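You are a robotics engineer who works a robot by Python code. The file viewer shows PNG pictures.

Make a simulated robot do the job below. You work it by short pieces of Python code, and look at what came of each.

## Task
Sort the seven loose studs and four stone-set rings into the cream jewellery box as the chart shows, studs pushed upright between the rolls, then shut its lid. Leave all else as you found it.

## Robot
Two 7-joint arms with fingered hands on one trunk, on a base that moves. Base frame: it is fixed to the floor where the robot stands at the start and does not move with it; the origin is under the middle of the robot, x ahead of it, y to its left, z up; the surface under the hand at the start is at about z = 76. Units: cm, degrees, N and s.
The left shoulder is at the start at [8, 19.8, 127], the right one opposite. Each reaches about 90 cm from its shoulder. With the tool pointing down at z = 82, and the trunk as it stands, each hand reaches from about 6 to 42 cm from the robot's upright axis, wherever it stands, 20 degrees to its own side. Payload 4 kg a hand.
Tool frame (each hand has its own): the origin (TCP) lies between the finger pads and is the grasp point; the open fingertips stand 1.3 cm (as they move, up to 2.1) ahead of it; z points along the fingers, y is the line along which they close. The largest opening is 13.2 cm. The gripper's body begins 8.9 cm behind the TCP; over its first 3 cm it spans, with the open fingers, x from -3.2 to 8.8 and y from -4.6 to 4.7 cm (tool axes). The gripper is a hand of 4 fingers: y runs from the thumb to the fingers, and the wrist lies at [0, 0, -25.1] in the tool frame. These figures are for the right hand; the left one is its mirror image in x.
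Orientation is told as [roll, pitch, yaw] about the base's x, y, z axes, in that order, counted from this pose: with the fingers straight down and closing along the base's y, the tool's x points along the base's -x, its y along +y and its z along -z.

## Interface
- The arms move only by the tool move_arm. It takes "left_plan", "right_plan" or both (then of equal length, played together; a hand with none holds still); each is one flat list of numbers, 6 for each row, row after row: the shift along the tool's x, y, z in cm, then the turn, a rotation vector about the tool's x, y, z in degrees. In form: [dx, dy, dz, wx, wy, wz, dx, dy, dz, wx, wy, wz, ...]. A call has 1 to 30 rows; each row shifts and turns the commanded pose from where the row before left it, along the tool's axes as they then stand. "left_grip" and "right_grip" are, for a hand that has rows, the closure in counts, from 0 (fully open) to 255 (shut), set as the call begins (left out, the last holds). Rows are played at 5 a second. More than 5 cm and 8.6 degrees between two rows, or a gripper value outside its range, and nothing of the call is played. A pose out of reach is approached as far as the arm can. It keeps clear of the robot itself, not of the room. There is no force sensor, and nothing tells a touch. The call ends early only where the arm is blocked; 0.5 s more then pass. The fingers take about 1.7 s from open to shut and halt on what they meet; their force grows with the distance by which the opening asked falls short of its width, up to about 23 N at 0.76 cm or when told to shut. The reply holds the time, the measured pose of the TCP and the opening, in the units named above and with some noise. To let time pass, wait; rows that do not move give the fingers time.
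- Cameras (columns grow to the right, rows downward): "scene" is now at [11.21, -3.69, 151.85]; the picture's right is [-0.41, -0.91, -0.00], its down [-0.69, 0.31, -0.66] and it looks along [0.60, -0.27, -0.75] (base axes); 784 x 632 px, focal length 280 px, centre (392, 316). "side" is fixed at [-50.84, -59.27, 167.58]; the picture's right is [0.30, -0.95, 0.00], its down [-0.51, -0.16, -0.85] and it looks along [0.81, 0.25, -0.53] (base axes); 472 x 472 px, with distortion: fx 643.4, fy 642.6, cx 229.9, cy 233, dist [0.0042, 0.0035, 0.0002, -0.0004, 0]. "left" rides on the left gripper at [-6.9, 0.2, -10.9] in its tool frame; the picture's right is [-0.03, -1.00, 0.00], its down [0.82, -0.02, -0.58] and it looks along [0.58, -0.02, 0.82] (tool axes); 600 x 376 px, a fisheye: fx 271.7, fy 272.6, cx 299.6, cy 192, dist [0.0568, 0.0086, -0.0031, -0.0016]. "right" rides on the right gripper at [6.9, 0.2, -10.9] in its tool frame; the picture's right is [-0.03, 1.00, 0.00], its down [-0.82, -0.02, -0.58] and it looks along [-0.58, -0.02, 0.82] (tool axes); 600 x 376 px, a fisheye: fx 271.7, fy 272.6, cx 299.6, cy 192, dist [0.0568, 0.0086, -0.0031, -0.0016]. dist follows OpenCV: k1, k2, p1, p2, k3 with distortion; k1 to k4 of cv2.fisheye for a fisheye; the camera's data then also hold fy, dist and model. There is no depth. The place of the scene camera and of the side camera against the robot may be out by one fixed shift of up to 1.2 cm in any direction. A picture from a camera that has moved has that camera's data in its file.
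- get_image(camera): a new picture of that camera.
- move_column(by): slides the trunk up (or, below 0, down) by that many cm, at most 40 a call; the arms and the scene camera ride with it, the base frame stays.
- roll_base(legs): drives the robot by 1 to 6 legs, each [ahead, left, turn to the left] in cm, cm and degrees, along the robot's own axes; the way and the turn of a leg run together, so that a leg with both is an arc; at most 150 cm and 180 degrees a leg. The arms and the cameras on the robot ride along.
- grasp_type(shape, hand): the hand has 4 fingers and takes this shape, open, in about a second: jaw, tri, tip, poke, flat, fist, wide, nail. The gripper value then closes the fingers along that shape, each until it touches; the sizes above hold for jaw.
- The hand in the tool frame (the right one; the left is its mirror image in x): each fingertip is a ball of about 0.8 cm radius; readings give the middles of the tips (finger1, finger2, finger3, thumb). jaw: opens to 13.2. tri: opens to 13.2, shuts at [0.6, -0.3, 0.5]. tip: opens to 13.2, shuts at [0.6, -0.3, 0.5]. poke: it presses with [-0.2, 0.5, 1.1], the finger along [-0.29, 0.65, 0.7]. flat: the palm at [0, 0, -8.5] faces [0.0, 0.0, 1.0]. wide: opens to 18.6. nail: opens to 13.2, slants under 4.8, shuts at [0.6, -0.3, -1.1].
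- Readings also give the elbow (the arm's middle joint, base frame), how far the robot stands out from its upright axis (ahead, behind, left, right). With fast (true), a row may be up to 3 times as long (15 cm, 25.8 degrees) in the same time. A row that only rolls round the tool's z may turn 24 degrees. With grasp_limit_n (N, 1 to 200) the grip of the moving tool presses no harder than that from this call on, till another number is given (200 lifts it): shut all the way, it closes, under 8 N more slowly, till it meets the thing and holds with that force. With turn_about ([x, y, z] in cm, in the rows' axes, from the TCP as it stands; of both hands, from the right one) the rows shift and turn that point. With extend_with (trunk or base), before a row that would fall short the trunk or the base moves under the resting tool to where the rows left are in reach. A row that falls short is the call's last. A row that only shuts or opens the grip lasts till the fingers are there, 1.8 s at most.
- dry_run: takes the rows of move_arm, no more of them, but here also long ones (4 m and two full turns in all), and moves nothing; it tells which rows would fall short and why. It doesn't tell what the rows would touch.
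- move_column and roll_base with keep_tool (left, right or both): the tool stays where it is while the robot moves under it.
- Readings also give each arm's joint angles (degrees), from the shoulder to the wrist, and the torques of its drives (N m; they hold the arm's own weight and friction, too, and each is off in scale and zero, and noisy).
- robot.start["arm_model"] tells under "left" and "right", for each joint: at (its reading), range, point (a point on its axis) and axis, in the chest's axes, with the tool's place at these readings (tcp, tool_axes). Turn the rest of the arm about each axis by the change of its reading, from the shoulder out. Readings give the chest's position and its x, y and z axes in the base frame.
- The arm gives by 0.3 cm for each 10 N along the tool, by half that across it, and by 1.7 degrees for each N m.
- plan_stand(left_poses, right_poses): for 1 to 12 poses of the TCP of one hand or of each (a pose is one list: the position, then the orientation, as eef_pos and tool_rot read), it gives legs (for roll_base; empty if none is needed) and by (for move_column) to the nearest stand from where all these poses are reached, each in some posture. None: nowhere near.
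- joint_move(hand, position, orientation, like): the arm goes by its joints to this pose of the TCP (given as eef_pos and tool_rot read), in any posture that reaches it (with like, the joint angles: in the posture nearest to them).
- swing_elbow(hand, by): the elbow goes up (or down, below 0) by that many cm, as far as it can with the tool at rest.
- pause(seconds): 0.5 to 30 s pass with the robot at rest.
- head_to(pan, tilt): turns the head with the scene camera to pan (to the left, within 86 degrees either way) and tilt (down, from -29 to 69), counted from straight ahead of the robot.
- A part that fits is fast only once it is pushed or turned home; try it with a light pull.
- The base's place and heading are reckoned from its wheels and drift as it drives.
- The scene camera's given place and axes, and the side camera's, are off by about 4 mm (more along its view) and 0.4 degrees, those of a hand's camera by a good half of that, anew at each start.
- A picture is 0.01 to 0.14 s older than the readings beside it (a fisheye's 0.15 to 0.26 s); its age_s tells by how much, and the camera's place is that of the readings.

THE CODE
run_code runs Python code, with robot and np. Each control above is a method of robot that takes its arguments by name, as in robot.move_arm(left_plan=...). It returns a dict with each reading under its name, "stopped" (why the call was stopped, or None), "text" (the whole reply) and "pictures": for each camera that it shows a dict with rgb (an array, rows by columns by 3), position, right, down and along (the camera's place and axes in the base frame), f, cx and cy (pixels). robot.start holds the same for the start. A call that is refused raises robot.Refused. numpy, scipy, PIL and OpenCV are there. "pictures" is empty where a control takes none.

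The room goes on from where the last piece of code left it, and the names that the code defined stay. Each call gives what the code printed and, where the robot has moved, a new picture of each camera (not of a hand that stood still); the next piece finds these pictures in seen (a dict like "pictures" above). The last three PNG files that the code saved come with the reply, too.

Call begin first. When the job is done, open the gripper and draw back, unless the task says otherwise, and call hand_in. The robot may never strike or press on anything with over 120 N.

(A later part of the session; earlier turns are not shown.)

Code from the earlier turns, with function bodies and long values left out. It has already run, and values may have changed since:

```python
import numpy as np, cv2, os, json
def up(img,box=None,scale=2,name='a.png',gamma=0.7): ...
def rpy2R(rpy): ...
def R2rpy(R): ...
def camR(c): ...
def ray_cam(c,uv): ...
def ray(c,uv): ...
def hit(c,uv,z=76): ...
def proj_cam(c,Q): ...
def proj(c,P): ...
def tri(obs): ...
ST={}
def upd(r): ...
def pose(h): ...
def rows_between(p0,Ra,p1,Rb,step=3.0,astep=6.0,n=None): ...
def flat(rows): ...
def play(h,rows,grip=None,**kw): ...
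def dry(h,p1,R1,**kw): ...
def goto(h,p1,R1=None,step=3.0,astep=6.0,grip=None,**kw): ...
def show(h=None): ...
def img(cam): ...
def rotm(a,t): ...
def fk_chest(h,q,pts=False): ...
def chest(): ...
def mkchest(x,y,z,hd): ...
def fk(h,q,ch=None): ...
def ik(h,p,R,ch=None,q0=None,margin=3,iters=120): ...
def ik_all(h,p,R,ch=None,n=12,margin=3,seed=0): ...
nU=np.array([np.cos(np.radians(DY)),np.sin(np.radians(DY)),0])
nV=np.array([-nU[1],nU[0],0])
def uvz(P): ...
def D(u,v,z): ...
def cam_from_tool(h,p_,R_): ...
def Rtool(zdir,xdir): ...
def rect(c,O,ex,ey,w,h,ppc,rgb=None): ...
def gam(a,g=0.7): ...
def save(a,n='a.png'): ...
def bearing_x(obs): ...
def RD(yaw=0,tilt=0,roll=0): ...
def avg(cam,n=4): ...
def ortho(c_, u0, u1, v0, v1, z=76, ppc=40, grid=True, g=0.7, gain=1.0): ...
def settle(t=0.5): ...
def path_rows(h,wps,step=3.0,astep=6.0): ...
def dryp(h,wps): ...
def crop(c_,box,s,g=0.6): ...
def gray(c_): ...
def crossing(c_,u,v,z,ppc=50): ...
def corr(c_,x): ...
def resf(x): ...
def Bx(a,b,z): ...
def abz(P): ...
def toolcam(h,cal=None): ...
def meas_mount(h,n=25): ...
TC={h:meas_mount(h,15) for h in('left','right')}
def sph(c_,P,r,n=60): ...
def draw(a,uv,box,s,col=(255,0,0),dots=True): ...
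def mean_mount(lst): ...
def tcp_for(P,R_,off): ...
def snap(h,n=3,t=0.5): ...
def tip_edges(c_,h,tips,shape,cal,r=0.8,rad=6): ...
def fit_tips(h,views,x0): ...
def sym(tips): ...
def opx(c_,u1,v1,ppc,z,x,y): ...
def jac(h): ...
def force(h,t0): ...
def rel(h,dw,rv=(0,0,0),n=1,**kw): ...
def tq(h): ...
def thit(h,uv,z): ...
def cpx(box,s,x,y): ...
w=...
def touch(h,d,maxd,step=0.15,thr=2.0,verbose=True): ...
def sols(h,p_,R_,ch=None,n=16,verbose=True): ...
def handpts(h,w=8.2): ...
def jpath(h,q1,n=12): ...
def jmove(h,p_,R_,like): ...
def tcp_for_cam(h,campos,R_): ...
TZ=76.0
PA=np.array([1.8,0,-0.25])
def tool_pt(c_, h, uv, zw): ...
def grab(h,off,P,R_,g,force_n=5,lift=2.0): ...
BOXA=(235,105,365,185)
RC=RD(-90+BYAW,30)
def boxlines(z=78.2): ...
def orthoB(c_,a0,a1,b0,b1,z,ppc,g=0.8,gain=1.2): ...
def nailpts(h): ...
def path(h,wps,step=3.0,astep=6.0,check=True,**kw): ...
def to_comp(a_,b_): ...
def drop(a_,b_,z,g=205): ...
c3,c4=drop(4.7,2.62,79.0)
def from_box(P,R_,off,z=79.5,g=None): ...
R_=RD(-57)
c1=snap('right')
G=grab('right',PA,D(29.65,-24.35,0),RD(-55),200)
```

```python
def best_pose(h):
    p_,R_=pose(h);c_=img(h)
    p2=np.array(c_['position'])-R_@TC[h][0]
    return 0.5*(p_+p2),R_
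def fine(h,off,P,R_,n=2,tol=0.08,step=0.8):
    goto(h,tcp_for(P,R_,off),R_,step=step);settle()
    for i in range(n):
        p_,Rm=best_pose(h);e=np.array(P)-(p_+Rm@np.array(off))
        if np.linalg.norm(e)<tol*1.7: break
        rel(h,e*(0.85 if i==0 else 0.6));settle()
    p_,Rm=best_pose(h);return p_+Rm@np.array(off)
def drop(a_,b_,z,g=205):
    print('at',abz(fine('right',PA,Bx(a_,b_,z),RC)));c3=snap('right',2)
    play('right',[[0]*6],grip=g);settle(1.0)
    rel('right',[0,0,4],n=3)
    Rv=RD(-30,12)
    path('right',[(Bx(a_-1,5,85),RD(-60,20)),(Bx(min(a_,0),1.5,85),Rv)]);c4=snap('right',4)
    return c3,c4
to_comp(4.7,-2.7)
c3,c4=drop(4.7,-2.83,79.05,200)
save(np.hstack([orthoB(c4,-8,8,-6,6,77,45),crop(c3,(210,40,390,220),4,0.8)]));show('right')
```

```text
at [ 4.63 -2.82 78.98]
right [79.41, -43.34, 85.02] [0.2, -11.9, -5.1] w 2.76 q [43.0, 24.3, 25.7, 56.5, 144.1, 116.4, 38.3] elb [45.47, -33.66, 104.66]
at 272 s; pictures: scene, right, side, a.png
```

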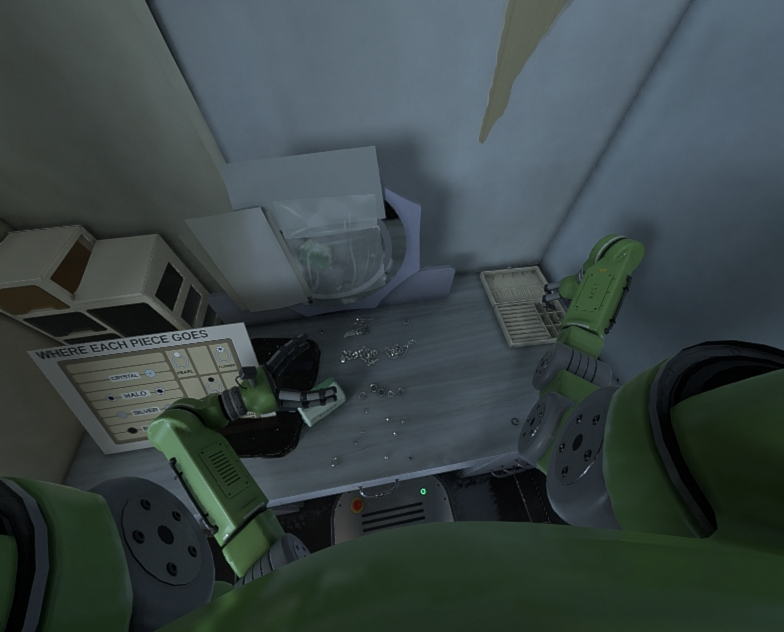

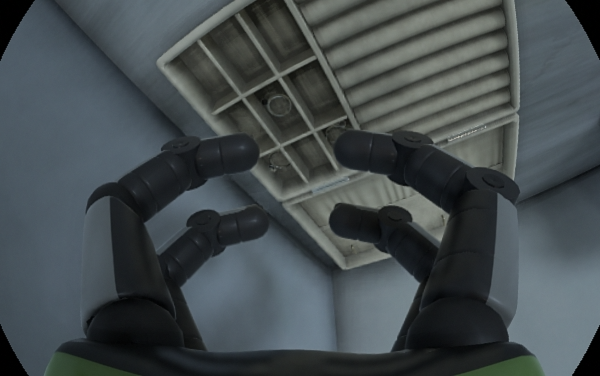

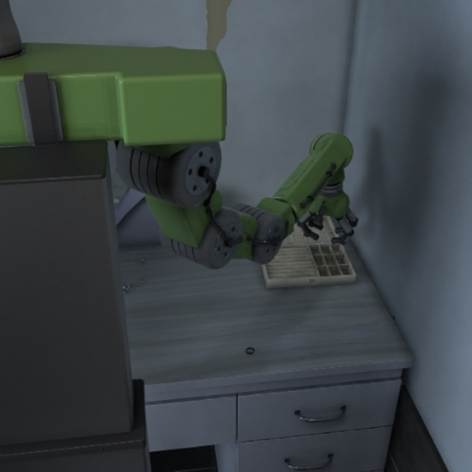

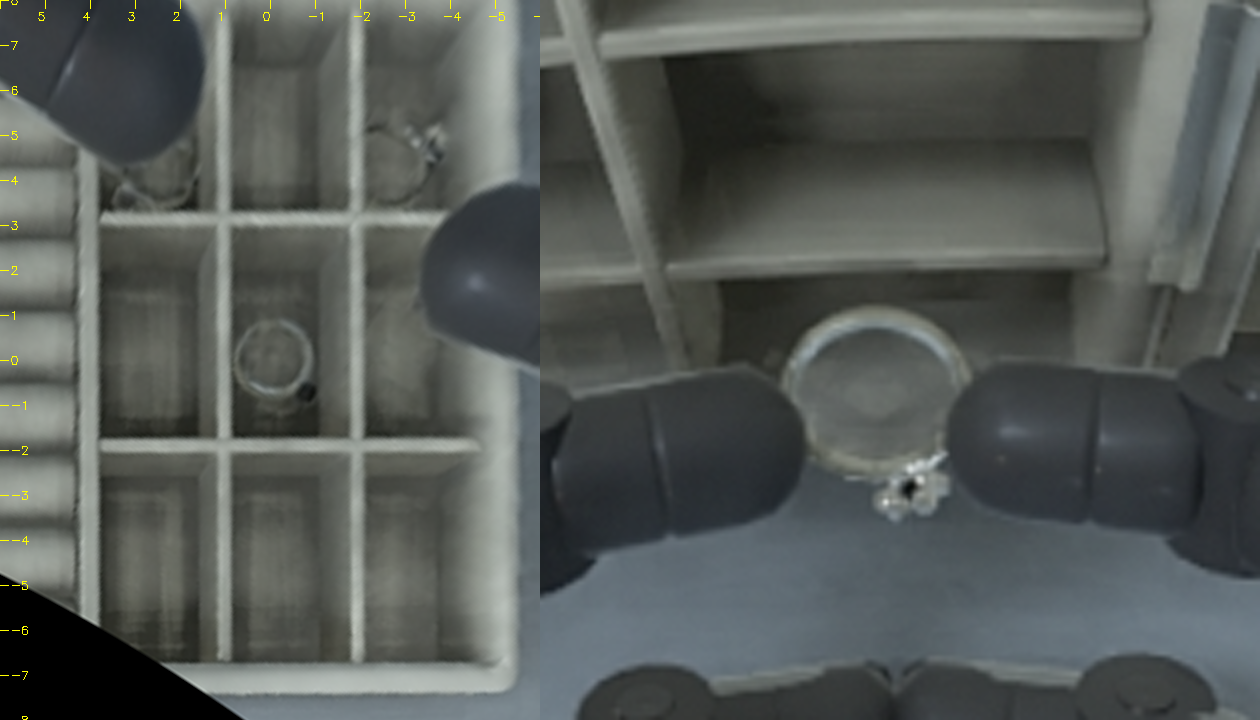

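```python
path('right',[(D(48,-60,86),RD(-30,10)),(D(38,-40,86),RD(0,0))])
w=[(D(50,-4,104),RD(-55,82)),(D(62,8,116),RD(-15,90))]
print(dryp('left',w));path('left',w);show()
for yaw in (-10,55,170,-125):
    R_=RD(yaw)
    print(yaw,dryp('right',[(D(34,-20,86),RD(yaw/2)),(tcp_for(D(25.4,-3.1,84),R_,PA),R_),(tcp_for(D(25.4,-3.1,76),R_,PA),R_)]))
```

```text
STOPPED: stopped in row 13 (right hand): the arm was blocked (arm near the robot's body); the commanded pose is now the measured one
Traceback (most recent call last):
  File "code54", line 2, in <module>
    path('right',[(D(48,-60,86),RD(-30,10)),(D(38,-40,86),RD(0,0))])
    ~~~~^^^^^^^^^^^^^^^^^^^^^^^^^^^^^^^^^^^^^^^^^^^^^^^^^^^^^^^^^^^^
  File "code49", line 14, in path
    if r.get('stopped'): raise RuntimeError('stopped')
                         ^^^^^^^^^^^^^^^^^^^^^^^^^^^^^
RuntimeError: stopped
at 276 s; pictures: scene, right, side
```

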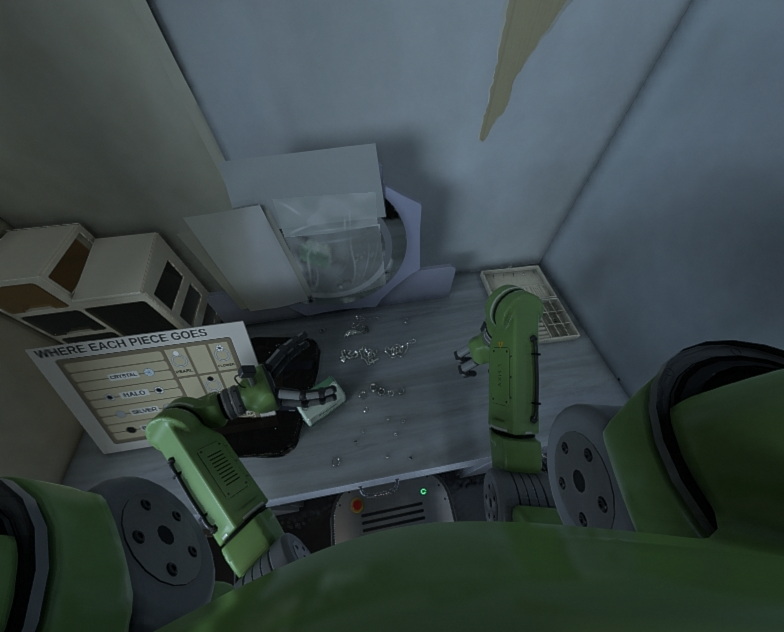

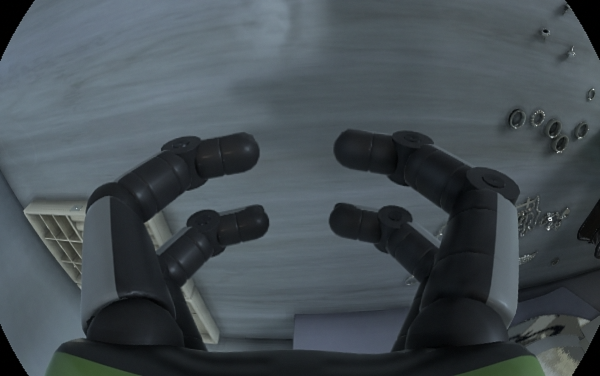

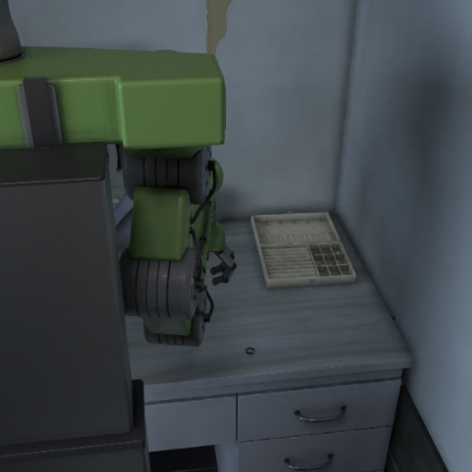

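```python
show();print(tq('right'),ST['chest position'])
upd(robot.move_column(by=10));show();print(ST['chest position'])
w=[(D(50,-4,112),RD(-55,82)),(D(62,8,122),RD(-15,90))]
print(dryp('left',w))
for yaw in (-10,55,170,-125):
    R_=RD(yaw)
    print(yaw,dryp('right',[(D(40,-38,86),RD(0)),(D(34,-20,84),RD(yaw/2)),(tcp_for(D(25.4,-3.1,82),R_,PA),R_),(tcp_for(D(25.4,-3.1,76),R_,PA),R_)]))
```

```text
left [38.94, 14.85, 95.59] [0.1, -79.7, -42.8] w 13.11 q [35.4, -39.5, 46.5, 92.9, 129.8, -131.4, 55.6] elb [5.19, 4.81, 98.08]
right [52.63, -21.39, 85.99] [-0.6, -1.1, 22.6] w 2.76 q [14.0, -39.0, 62.1, 94.2, 111.8, 156.7, 10.2] elb [23.53, -26.49, 100.58]
[-0.62  3.96 12.99  6.06 -0.04  0.06  0.09] [9.01, -11.75, 127.51]
left [39.05, 14.96, 105.49] [0.0, -79.7, -42.8] w 13.11 q [35.5, -40.1, 47.5, 92.3, 129.8, -131.4, 55.5] elb [5.24, 4.93, 108.52]
right [52.69, -21.36, 96.05] [-0.8, -1.2, 22.6] w 2.76 q [14.1, -39.4, 63.0, 93.7, 111.9, 156.6, 10.2] elb [23.61, -26.61, 110.52]
[8.96, -11.72, 137.2]
every row is in reach
-10 every row is in reach
55 every row is in reach
170 every row is in reach
-125 right hand would fall short: row 9, 10, 11, 12, 13 (row 9: joint 7 at its end (1 is at the shoulder); short by 0.5 cm and 2.0 degrees; another posture of the arm reaches the last pose; with extend_with the robot looks for a place from which the rows are in reach)
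at 277 s; pictures: scene, right, left, side
```

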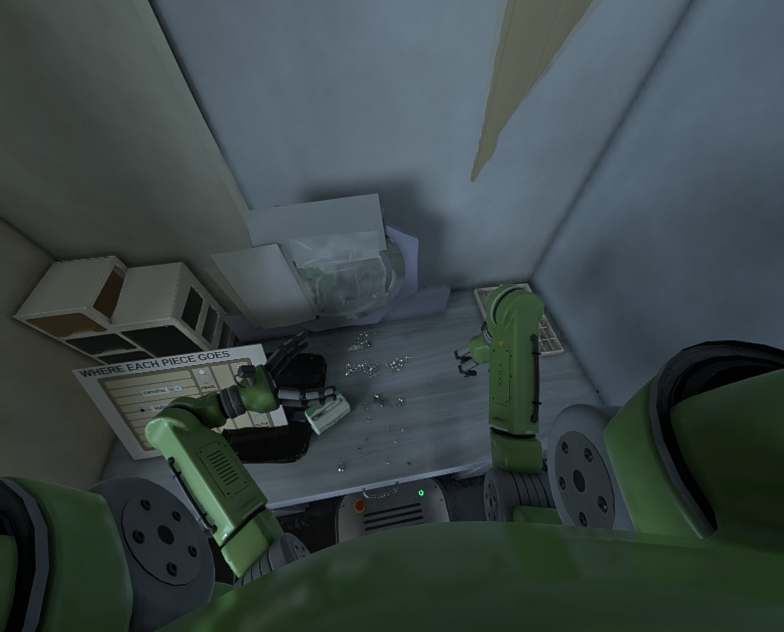

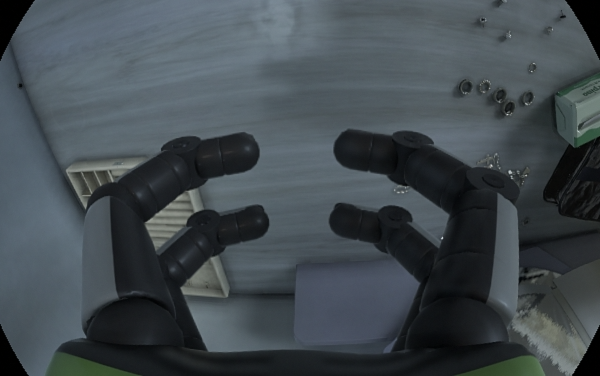

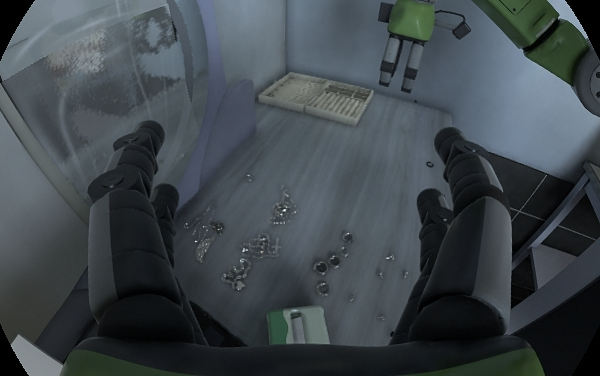

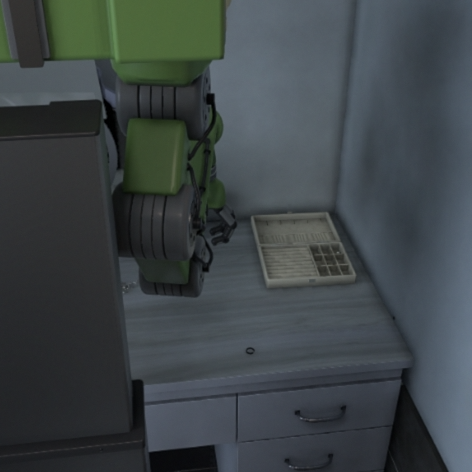

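```python
path('left',w);show('left')
R_=RD(59)
path('right',[(D(42,-38,87),RD(0)),(D(34,-20,85),RD(30)),(tcp_for(D(25.4,-3.1,84),R_,PA),R_),(tcp_for(D(25.4,-3.1,79.5),R_,PA),R_)],step=2.5,grip=200)
c1=snap('right');show('right');save(ortho(c1,20,33,-12,4,76.2,60))
```

```text
left [52.52, 33.19, 121.97] [-139.7, -89.9, 149.5] w 13.11 q [19.8, -34.4, 55.3, 100.7, 66.9, -52.9, 61.2] elb [7.81, 9.52, 109.09]
right [24.55, 9.82, 79.19] [0.0, 0.2, 83.9] w 2.76 q [-65.1, -8.0, 23.2, 79.2, 141.3, 116.0, 57.2] elb [24.36, -20.86, 105.74]
at 287 s; pictures: scene, right, left, side, a.png
```

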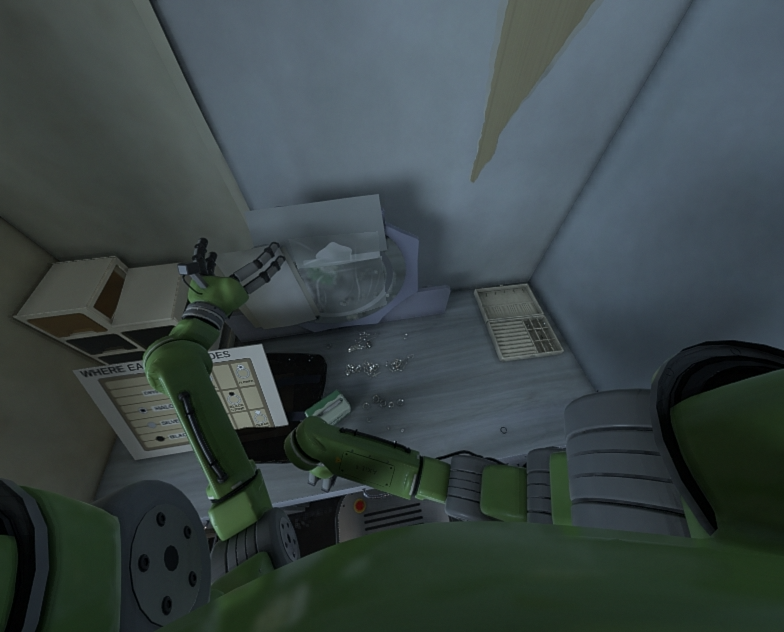

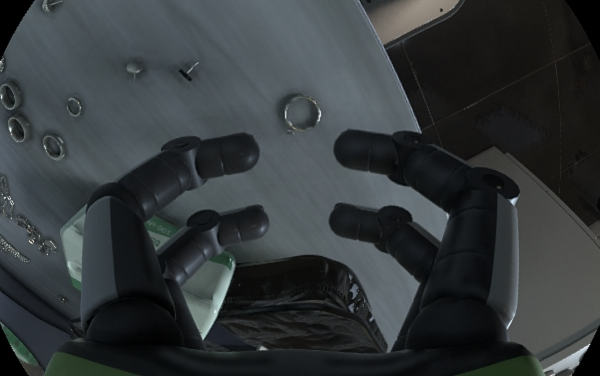

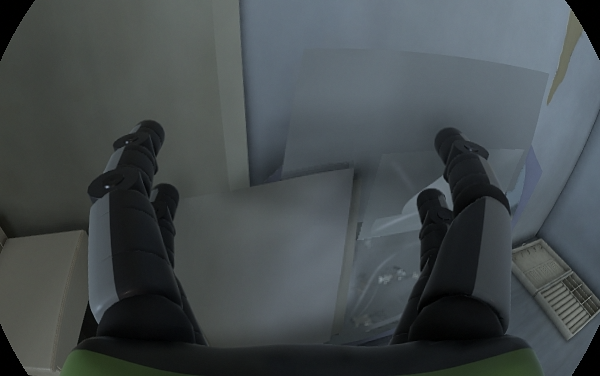

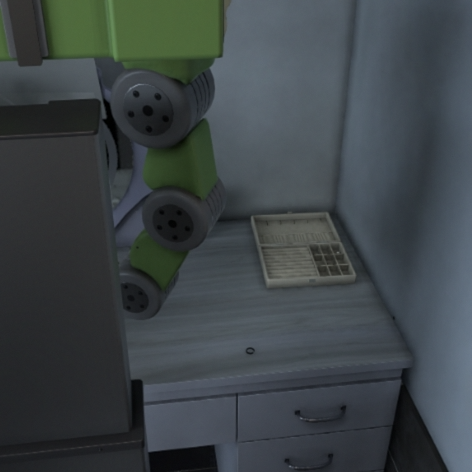

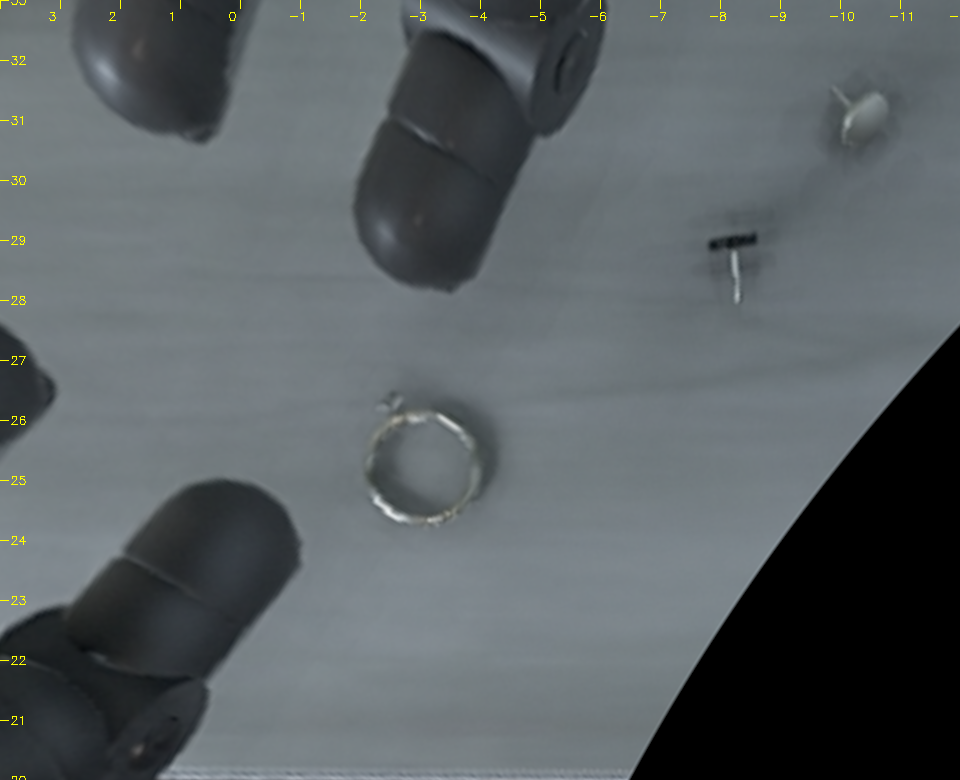

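```python
G=grab('right',PA,D(25.22,-3.05,0),RD(59),200)
save(np.hstack([crop(c_,BOXA,4) for c_ in G]))
```

```text
touch 76.13:0.9 75.88:0.6 75.63:0.4 75.62:0.6 75.65:6.1
shut [[1.78, 1.49, -1.14], [-1.84, 0.53, -1.25], [-1.78, -0.53, -1.19], [1.85, -1.5, -1.04]]
lifted [[1.8, 1.51, -0.97], [-1.84, 0.53, -1.25], [-1.78, -0.53, -1.19], [1.86, -1.52, -0.95]]
at 299 s; pictures: scene, right, side, a.png
```

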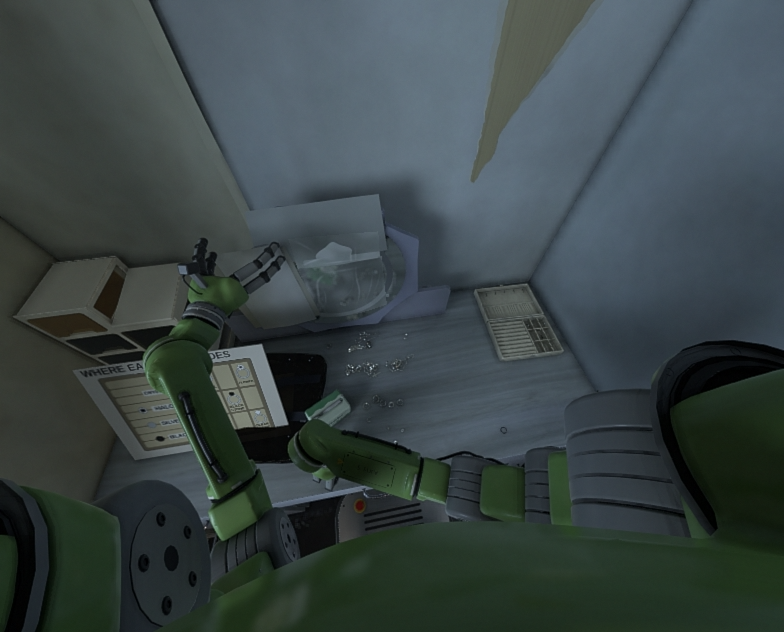

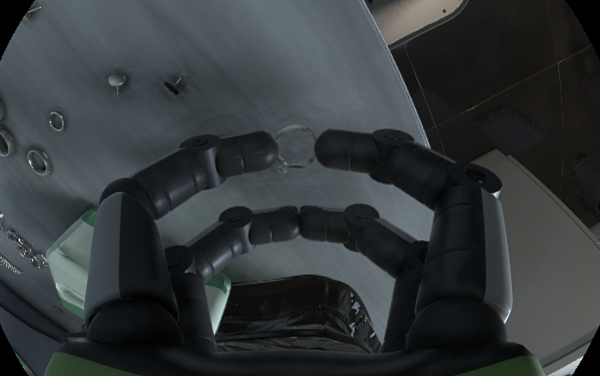

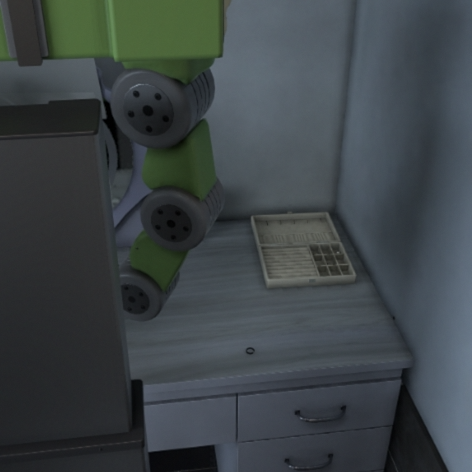

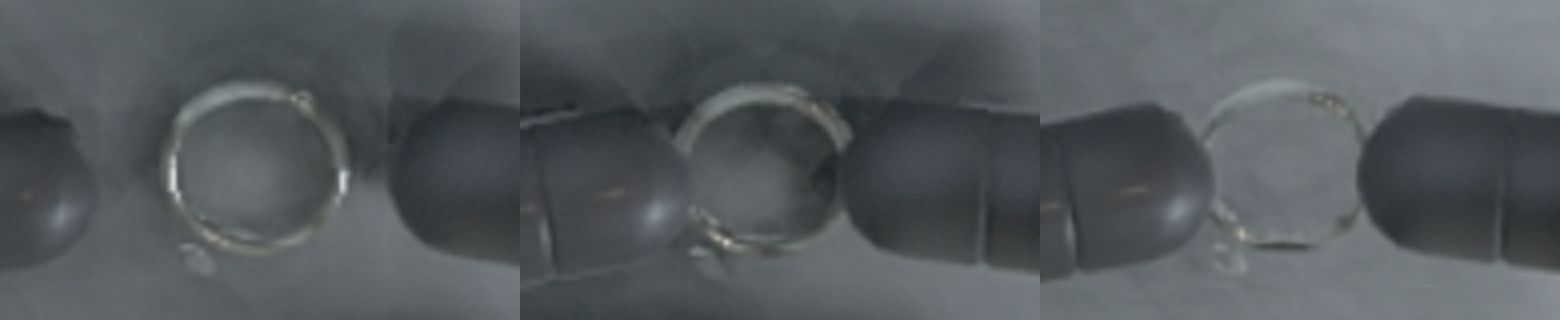

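```python
p0,R0_=pose('right')
path('right',[(np.r_[p0[:2],84],R0_),(D(35,-20,84),RD(30)),(D(43,-40,84),RD(-20,5)),(D(46,-55,84),RD(-60,20)),(tcp_for(Bx(-4.6,-2.5,82.5),RC,PA),RC),(tcp_for(Bx(-4.6,-2.5,80.3),RC,PA),RC)],step=2.2)
c3,c4=drop(-4.6,-2.62,79.05,200)
save(np.hstack([orthoB(c4,-8,8,-6,6,77,45),crop(c3,(210,40,390,220),4,0.8)]));show('right')
```

```text
at [-4.63 -2.55 79.04]
right [75.13, -45.11, 84.87] [0.3, -12.1, -4.9] w 2.81 q [46.7, 18.5, 17.4, 59.9, 152.4, 101.5, 41.5] elb [40.8, -33.25, 110.51]
at 319 s; pictures: scene, right, left, side, a.png
```

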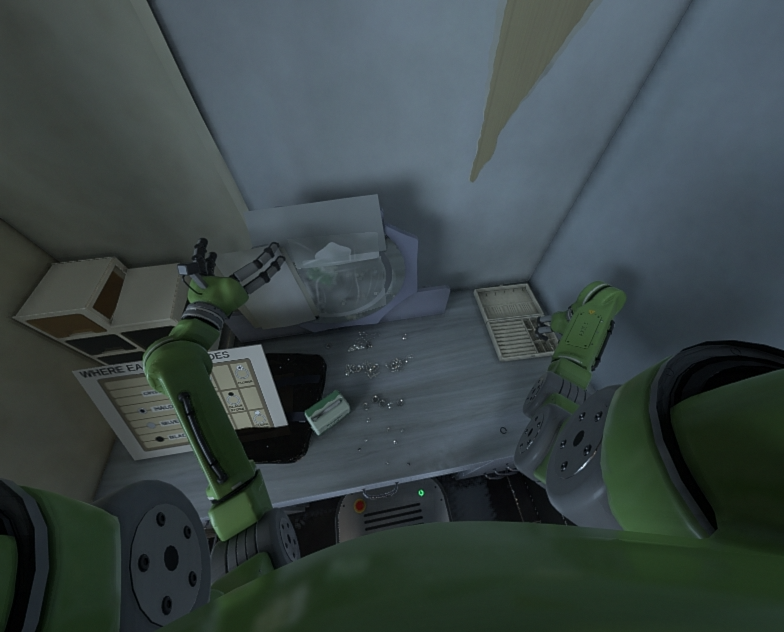

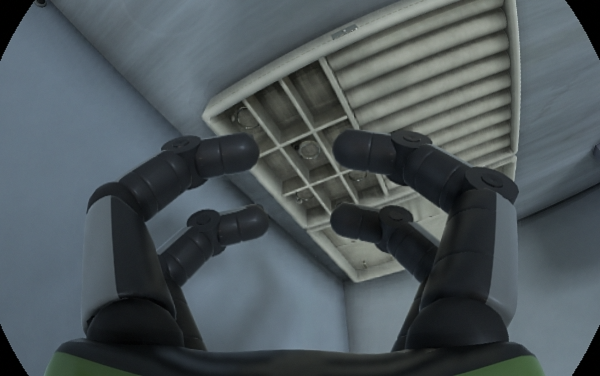

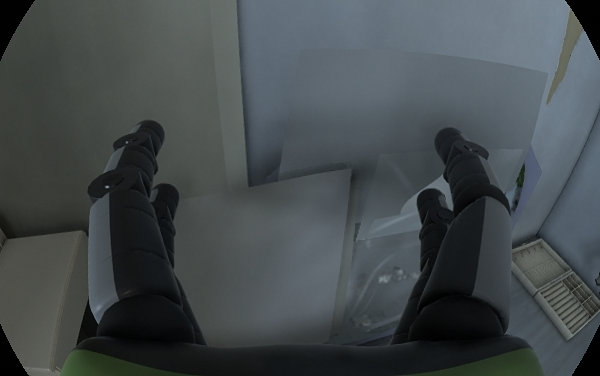

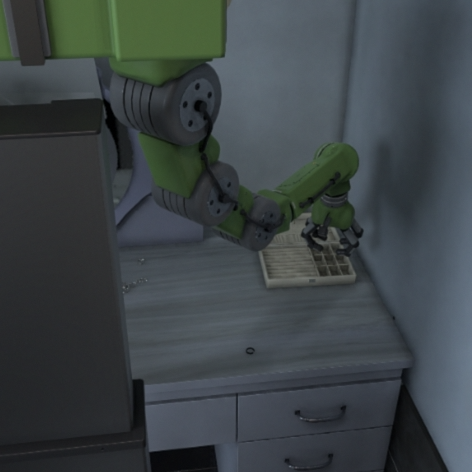

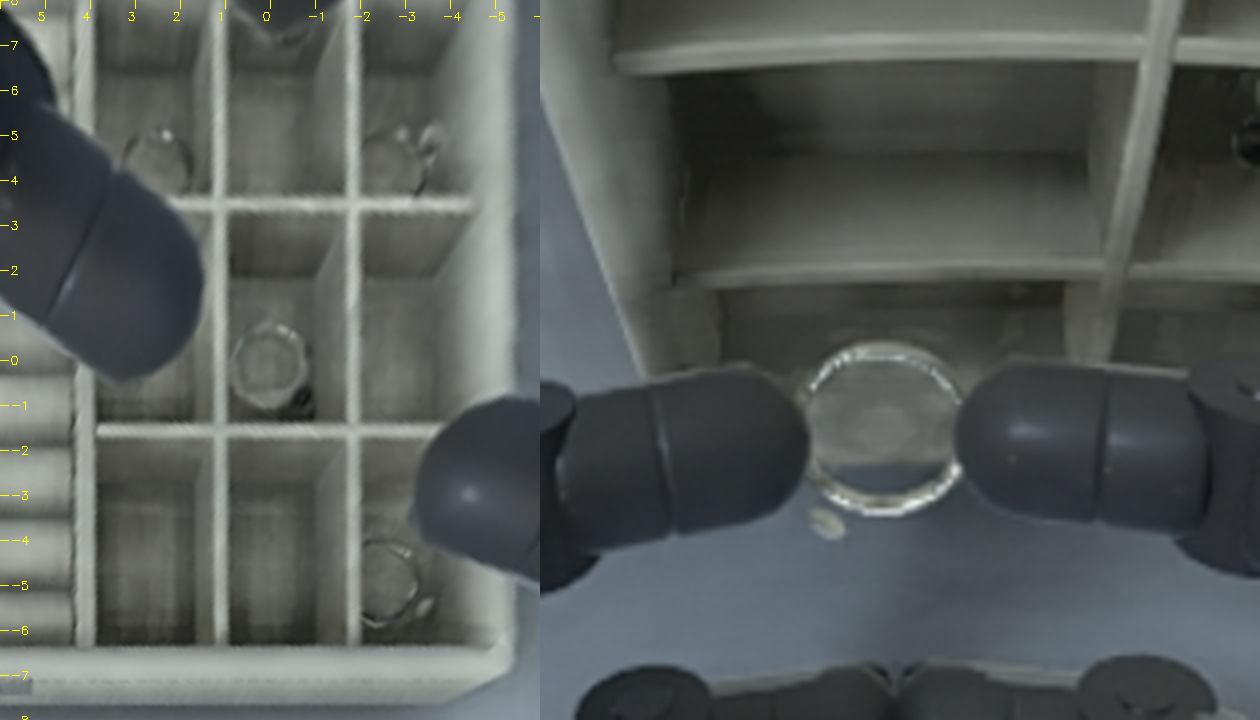

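```python
PBn=np.array([-1.8,0,-0.33])
def RS(theta,t=66): return RD(theta+180,-t)
for (u,v) in ((42,-50),(50,-48),(45,-42),(56,-48)):
  for th in (-120,-90,-60,-30,0):
    R_=RS(th);p_=tcp_for(D(u,v,76.45),R_,PBn)
    S=[s for s in sols('right',p_,R_,n=8,verbose=False) if s[0][5]>0]
    if S:
        q,e=S[len(S)//2];print((u,v),th,q.round(0),'elbow',uvz(e).round(0),'wrist',uvz(p_-25.1*R_[:,2]).round(0))
    else: print((u,v),th,None)
```

```text
(42, -50) -120 None
(42, -50) -90 [-12.   3.   0.  62.  81. 109.  -8.] elbow [ 16. -33. 104.] wrist [ 42. -28.  88.]
(42, -50) -60 [-10. -16.   1.  81.  85.  74.  -4.] elbow [  5. -35. 104.] wrist [ 31. -31.  88.]
(42, -50) -30 [ 20. -20. -14.  96.  62.  11.  27.] elbow [ -1. -30. 106.] wrist [ 23. -39.  88.]
(42, -50) 0 [  59.   -8.  -23.   95. -119.   62.  148.] elbow [  7. -28. 105.] wrist [ 20. -50.  88.]
(50, -48) -120 None
(50, -48) -90 [-12.  32. -18.  43.  84. 104.   2.] elbow [ 27. -31. 108.] wrist [ 50. -26.  88.]
(50, -48) -60 [-11.  -3.   1.  67.  85.  75.  -5.] elbow [ 13. -34. 104.] wrist [ 39. -29.  88.]
(50, -48) -30 [  7. -13.  -6.  84.  87.  24.  -0.] elbow [  5. -34. 104.] wrist [ 31. -37.  88.]
(50, -48) 0 [  38.   -2.  -23.   91. -108.   40.  161.] elbow [  7. -32. 104.] wrist [ 28. -48.  88.]
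(45, -42) -120 None
(45, -42) -90 [-23.  24. -19.  57.  81. 119.  -6.] elbow [ 22. -30. 106.] wrist [ 45. -20.  88.]
(45, -42) -60 [-26.  -8.   2.  72.  83.  92.  -7.] elbow [ 10. -35. 104.] wrist [ 34. -23.  88.]
(45, -42) -30 [-13. -45.  49.  50.  72.  45.  17.] elbow [  4. -36. 109.] wrist [ 26. -31.  88.]
(45, -42) 0 [ 31. -13. -23.  99. -99.  33. 157.] elbow [  2. -29. 106.] wrist [ 23. -42.  88.]
(56, -48) -120 None
(56, -48) -90 None
(56, -48) -60 [-9. 10. -1. 55. 84. 73. -2.] elbow [ 20. -33. 105.] wrist [ 45. -29.  88.]
(56, -48) -30 [ 5. -4. -5. 75. 90. 26. -3.] elbow [ 11. -34. 104.] wrist [ 37. -37.  88.]
(56, -48) 0 [  30.    6.  -23.   83. -105.   32.  166.] elbow [ 11. -35. 104.] wrist [ 34. -48.  88.]
at 319 s; pictures: none, as the robot has not moved
```

```python
path('right',[(D(48,-58,85),RD(-20,10)),(D(44,-40,84),RD(0)),(D(36,-22,82),RD(0)),(D(36,-19,78.5),RD(0))],step=2.5,grip=170)
SV=[snap('right',5)]
for P,R_ in [(D(33,-23,78.5),RD(-75,10)),(D(31,-15,78.5),RD(75,10))]:
    p0=pose('right')[0]
    path('right',[(np.r_[p0[:2],80],None),(P+[0,0,1.5],R_),(P,R_)],astep=8);SV.append(snap('right',5))
show('right')
save(np.hstack([ortho(c_,27.5,34.5,-22,-16,76.4,85,g=0.75) for c_ in SV]))
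for c_ in SV: print(uvz(c_['position']))
```

```text
right [34.33, -0.75, 78.26] [0.3, -9.8, 99.7] w 4.15 q [-38.8, -28.1, 20.5, 99.8, 154.6, 101.6, 21.9] elb [21.29, -32.18, 105.46]
[ 29.55 -18.5   88.98]
[ 31.17 -15.01  87.93]
[ 28.5  -23.09  87.72]
at 334 s; pictures: scene, right, left, side, a.png
```

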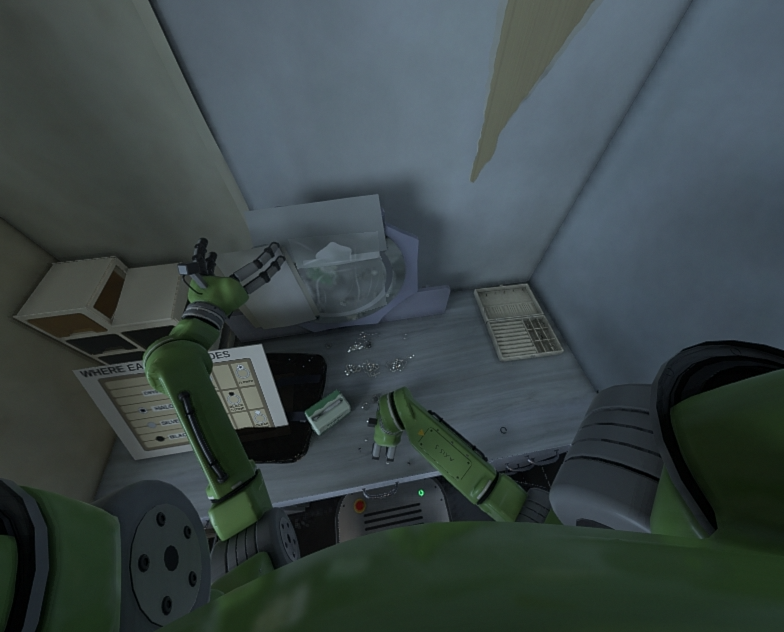

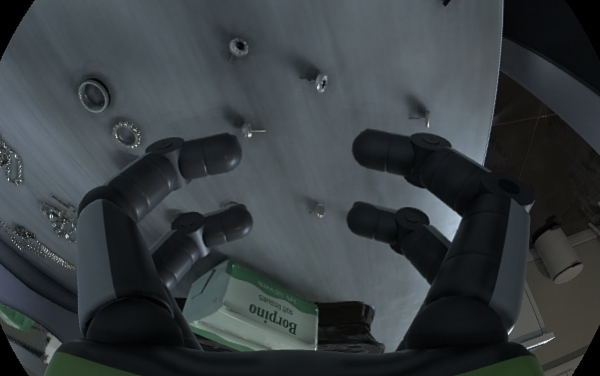

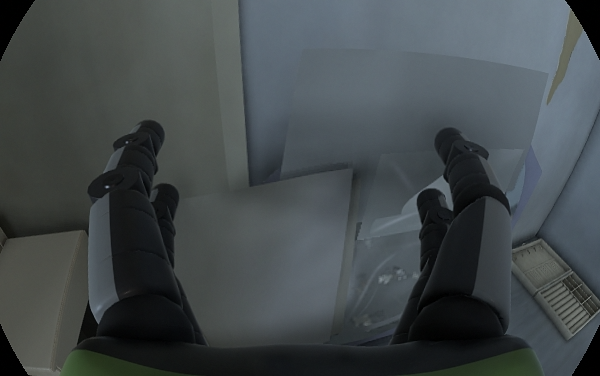

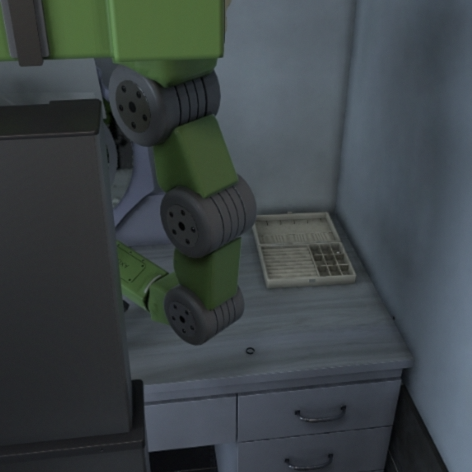

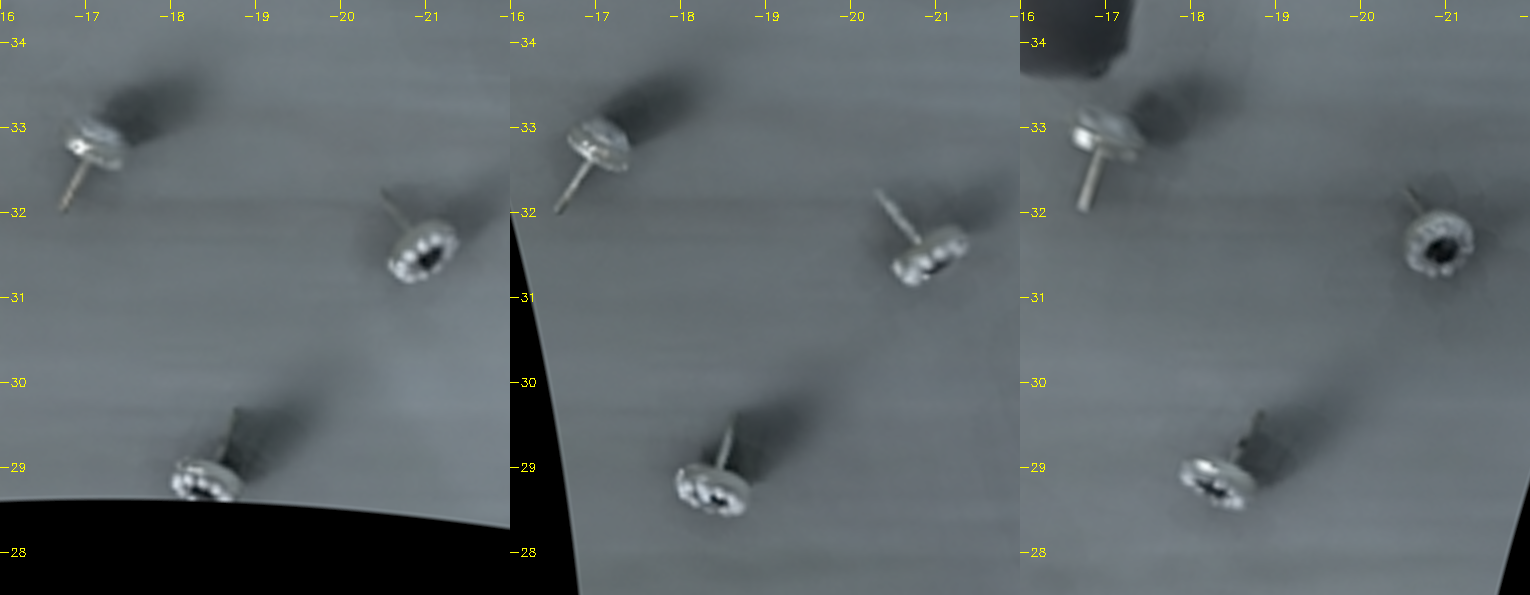

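```python
def dirv(th): return np.cos(np.radians(th))*nU+np.sin(np.radians(th))*nV
def stud_model(C,th,rad=0.4,t=0.2,L=0.9,phi=22):
    a=dirv(th)*np.cos(np.radians(phi))-np.array([0,0,np.sin(np.radians(phi))]);e1=np.cross([0,0,1],dirv(th));e2=np.cross(a,e1)
    s=np.linspace(0,2*np.pi,28)[:-1];circ=rad*(np.cos(s)[:,None]*e1+np.sin(s)[:,None]*e2)
    return np.vstack([C+circ-a*t/2,C+a*np.linspace(t/2,t/2+L,8)[:,None]])
def hover_stud(C,th,psi,z=76.95,g=225):
    R_=RD(psi);P=np.r_[(C+0.18*dirv(th))[:2],z];p0=pose('right')[0]
    path('right',[(np.r_[p0[:2],max(p0[2],80.5)],None),(tcp_for(np.r_[P[:2],80.5],R_,PA),R_),(tcp_for(P+[0,0,0.6],R_,PA),R_)],step=2.5,astep=8,grip=g)
    fine('right',PA,P,R_);return snap('right',4)
def tool_view(c_,x0,x1,y0,y1,zt,ppc=150,h='right',g=0.7):
    # picture on the tool plane z=zt; up = +x, right = +y
    tc=toolcam(h);a=gam(rect(tc,np.array([x1,y0,zt]),np.array([0,1.,0]),np.array([-1.,0,0]),y1-y0,x1-x0,ppc,rgb=c_['rgb']),g).copy()
    for x in np.arange(np.ceil(x0*2)/2,x1,0.5):
        y=int((x1-x)*ppc);cv2.line(a,(0,y),(10,y),(255,255,0),1);cv2.putText(a,'%.1f'%x,(12,y+4),0,0.4,(255,255,0),1)
    for v in np.arange(np.ceil(y0*2)/2,y1,0.5):
        x=int((v-y0)*ppc);cv2.line(a,(x,0),(x,10),(255,255,0),1);cv2.putText(a,'%.1f'%v,(x-12,22),0,0.4,(255,255,0),1)
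    return a
def cross(a,x,y,col=(255,0,0),r=12):
    x=int(round(x));y=int(round(y))
    for d in((1,0),(-1,0),(0,1),(0,-1)): cv2.line(a,(x+d[0]*4,y+d[1]*4),(x+d[0]*r,y+d[1]*r),col,1)
def head_plane(c_,zh=76.42): return 0.5*(c_['tp'][2]+c_['position'][2]-(c_['tR']@toolcam('right')['position'])[2])-zh
c1=hover_stud(D(28.8,-18.38,76.43),-21,159)
zt=head_plane(c1);print(zt)
a=tool_view(c1,-0.2,3.8,-3,3,zt);cross(a,450,(3.8-1.8)*150);save(a);show('right')
```

```text
0.23734121467721536
right [32.27, -4.69, 76.69] [0.0, -0.2, -175.8] w 1.55 q [-45.3, -32.8, 26.7, 94.6, 146.0, 107.5, -58.6] elb [21.9, -33.14, 106.26]
at 340 s; pictures: scene, right, side, a.png
```

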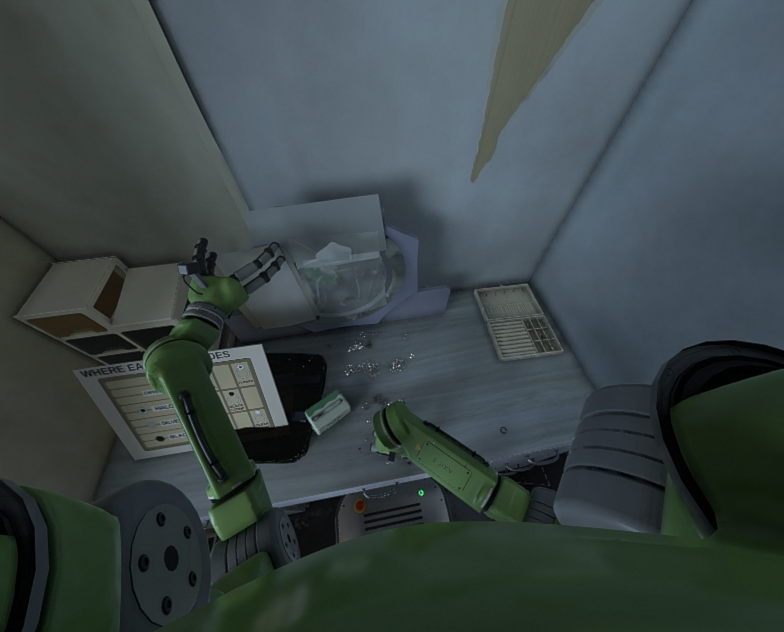

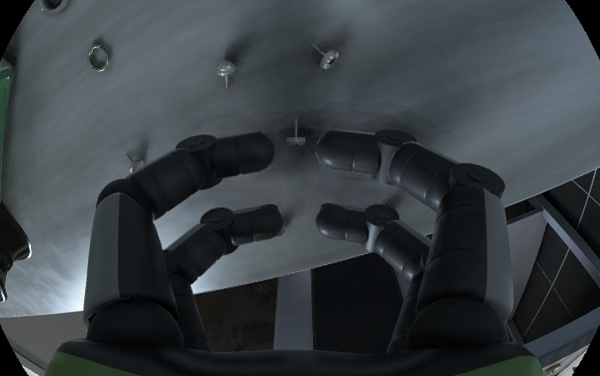

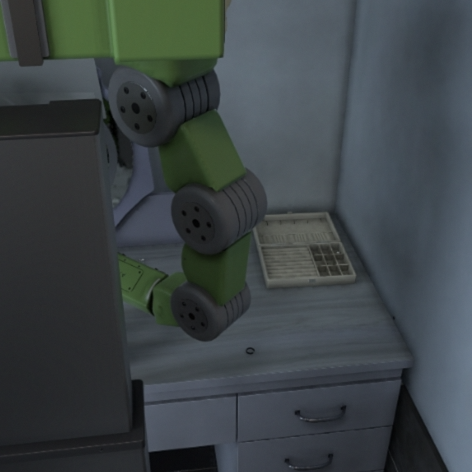

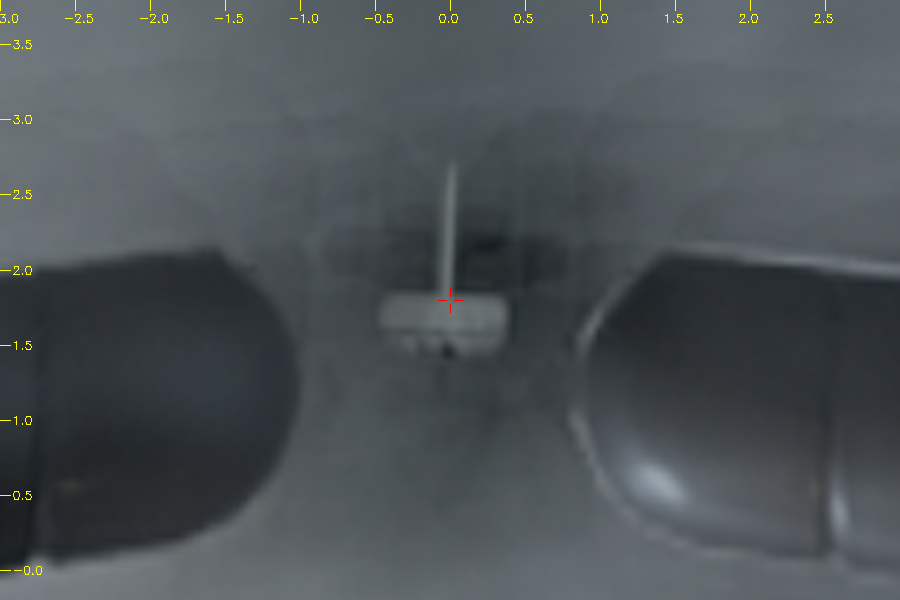

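```python
def down_touch(h='right',start=TZ+0.5,off=PA):
    p_,R_=best_pose(h);rel(h,[0,0,start-(p_+R_@off)[2]],n=2);settle()
    f,t0=touch(h,[0,0,-1],1.0,0.1,1.3);return f,t0
def shut_lift(fn=4,lift=1.2,h='right'):
    ca=snap(h,3)
    play(h,[[0]*6],grip=255,grasp_limit_n=fn);settle(1.0);cb=snap(h,3);print('shut',cb['tips'].tolist())
    rel(h,[0,0,lift],n=4);cc=snap(h,3);print('lifted',cc['tips'].tolist())
    return ca,cb,cc
f,t0=down_touch()
G=shut_lift()
save(np.hstack([tool_view(c_,0.3,3.5,-1.6,1.6,-0.68) for c_ in G]))
```

```text
touch 76.11:0.3 76.05:-0.2 75.91:-0.1 75.76:0.8 75.72:0.1 75.80:2.6
shut [[1.79, 0.9, -1.08], [-1.8, 0.57, -1.16], [-1.77, -0.69, -1.05], [1.77, -0.92, -1.12]]
lifted [[1.79, 0.9, -1.08], [-1.8, 0.57, -1.16], [-1.77, -0.69, -1.05], [1.77, -0.92, -1.12]]
at 352 s; pictures: scene, right, side, a.png
```

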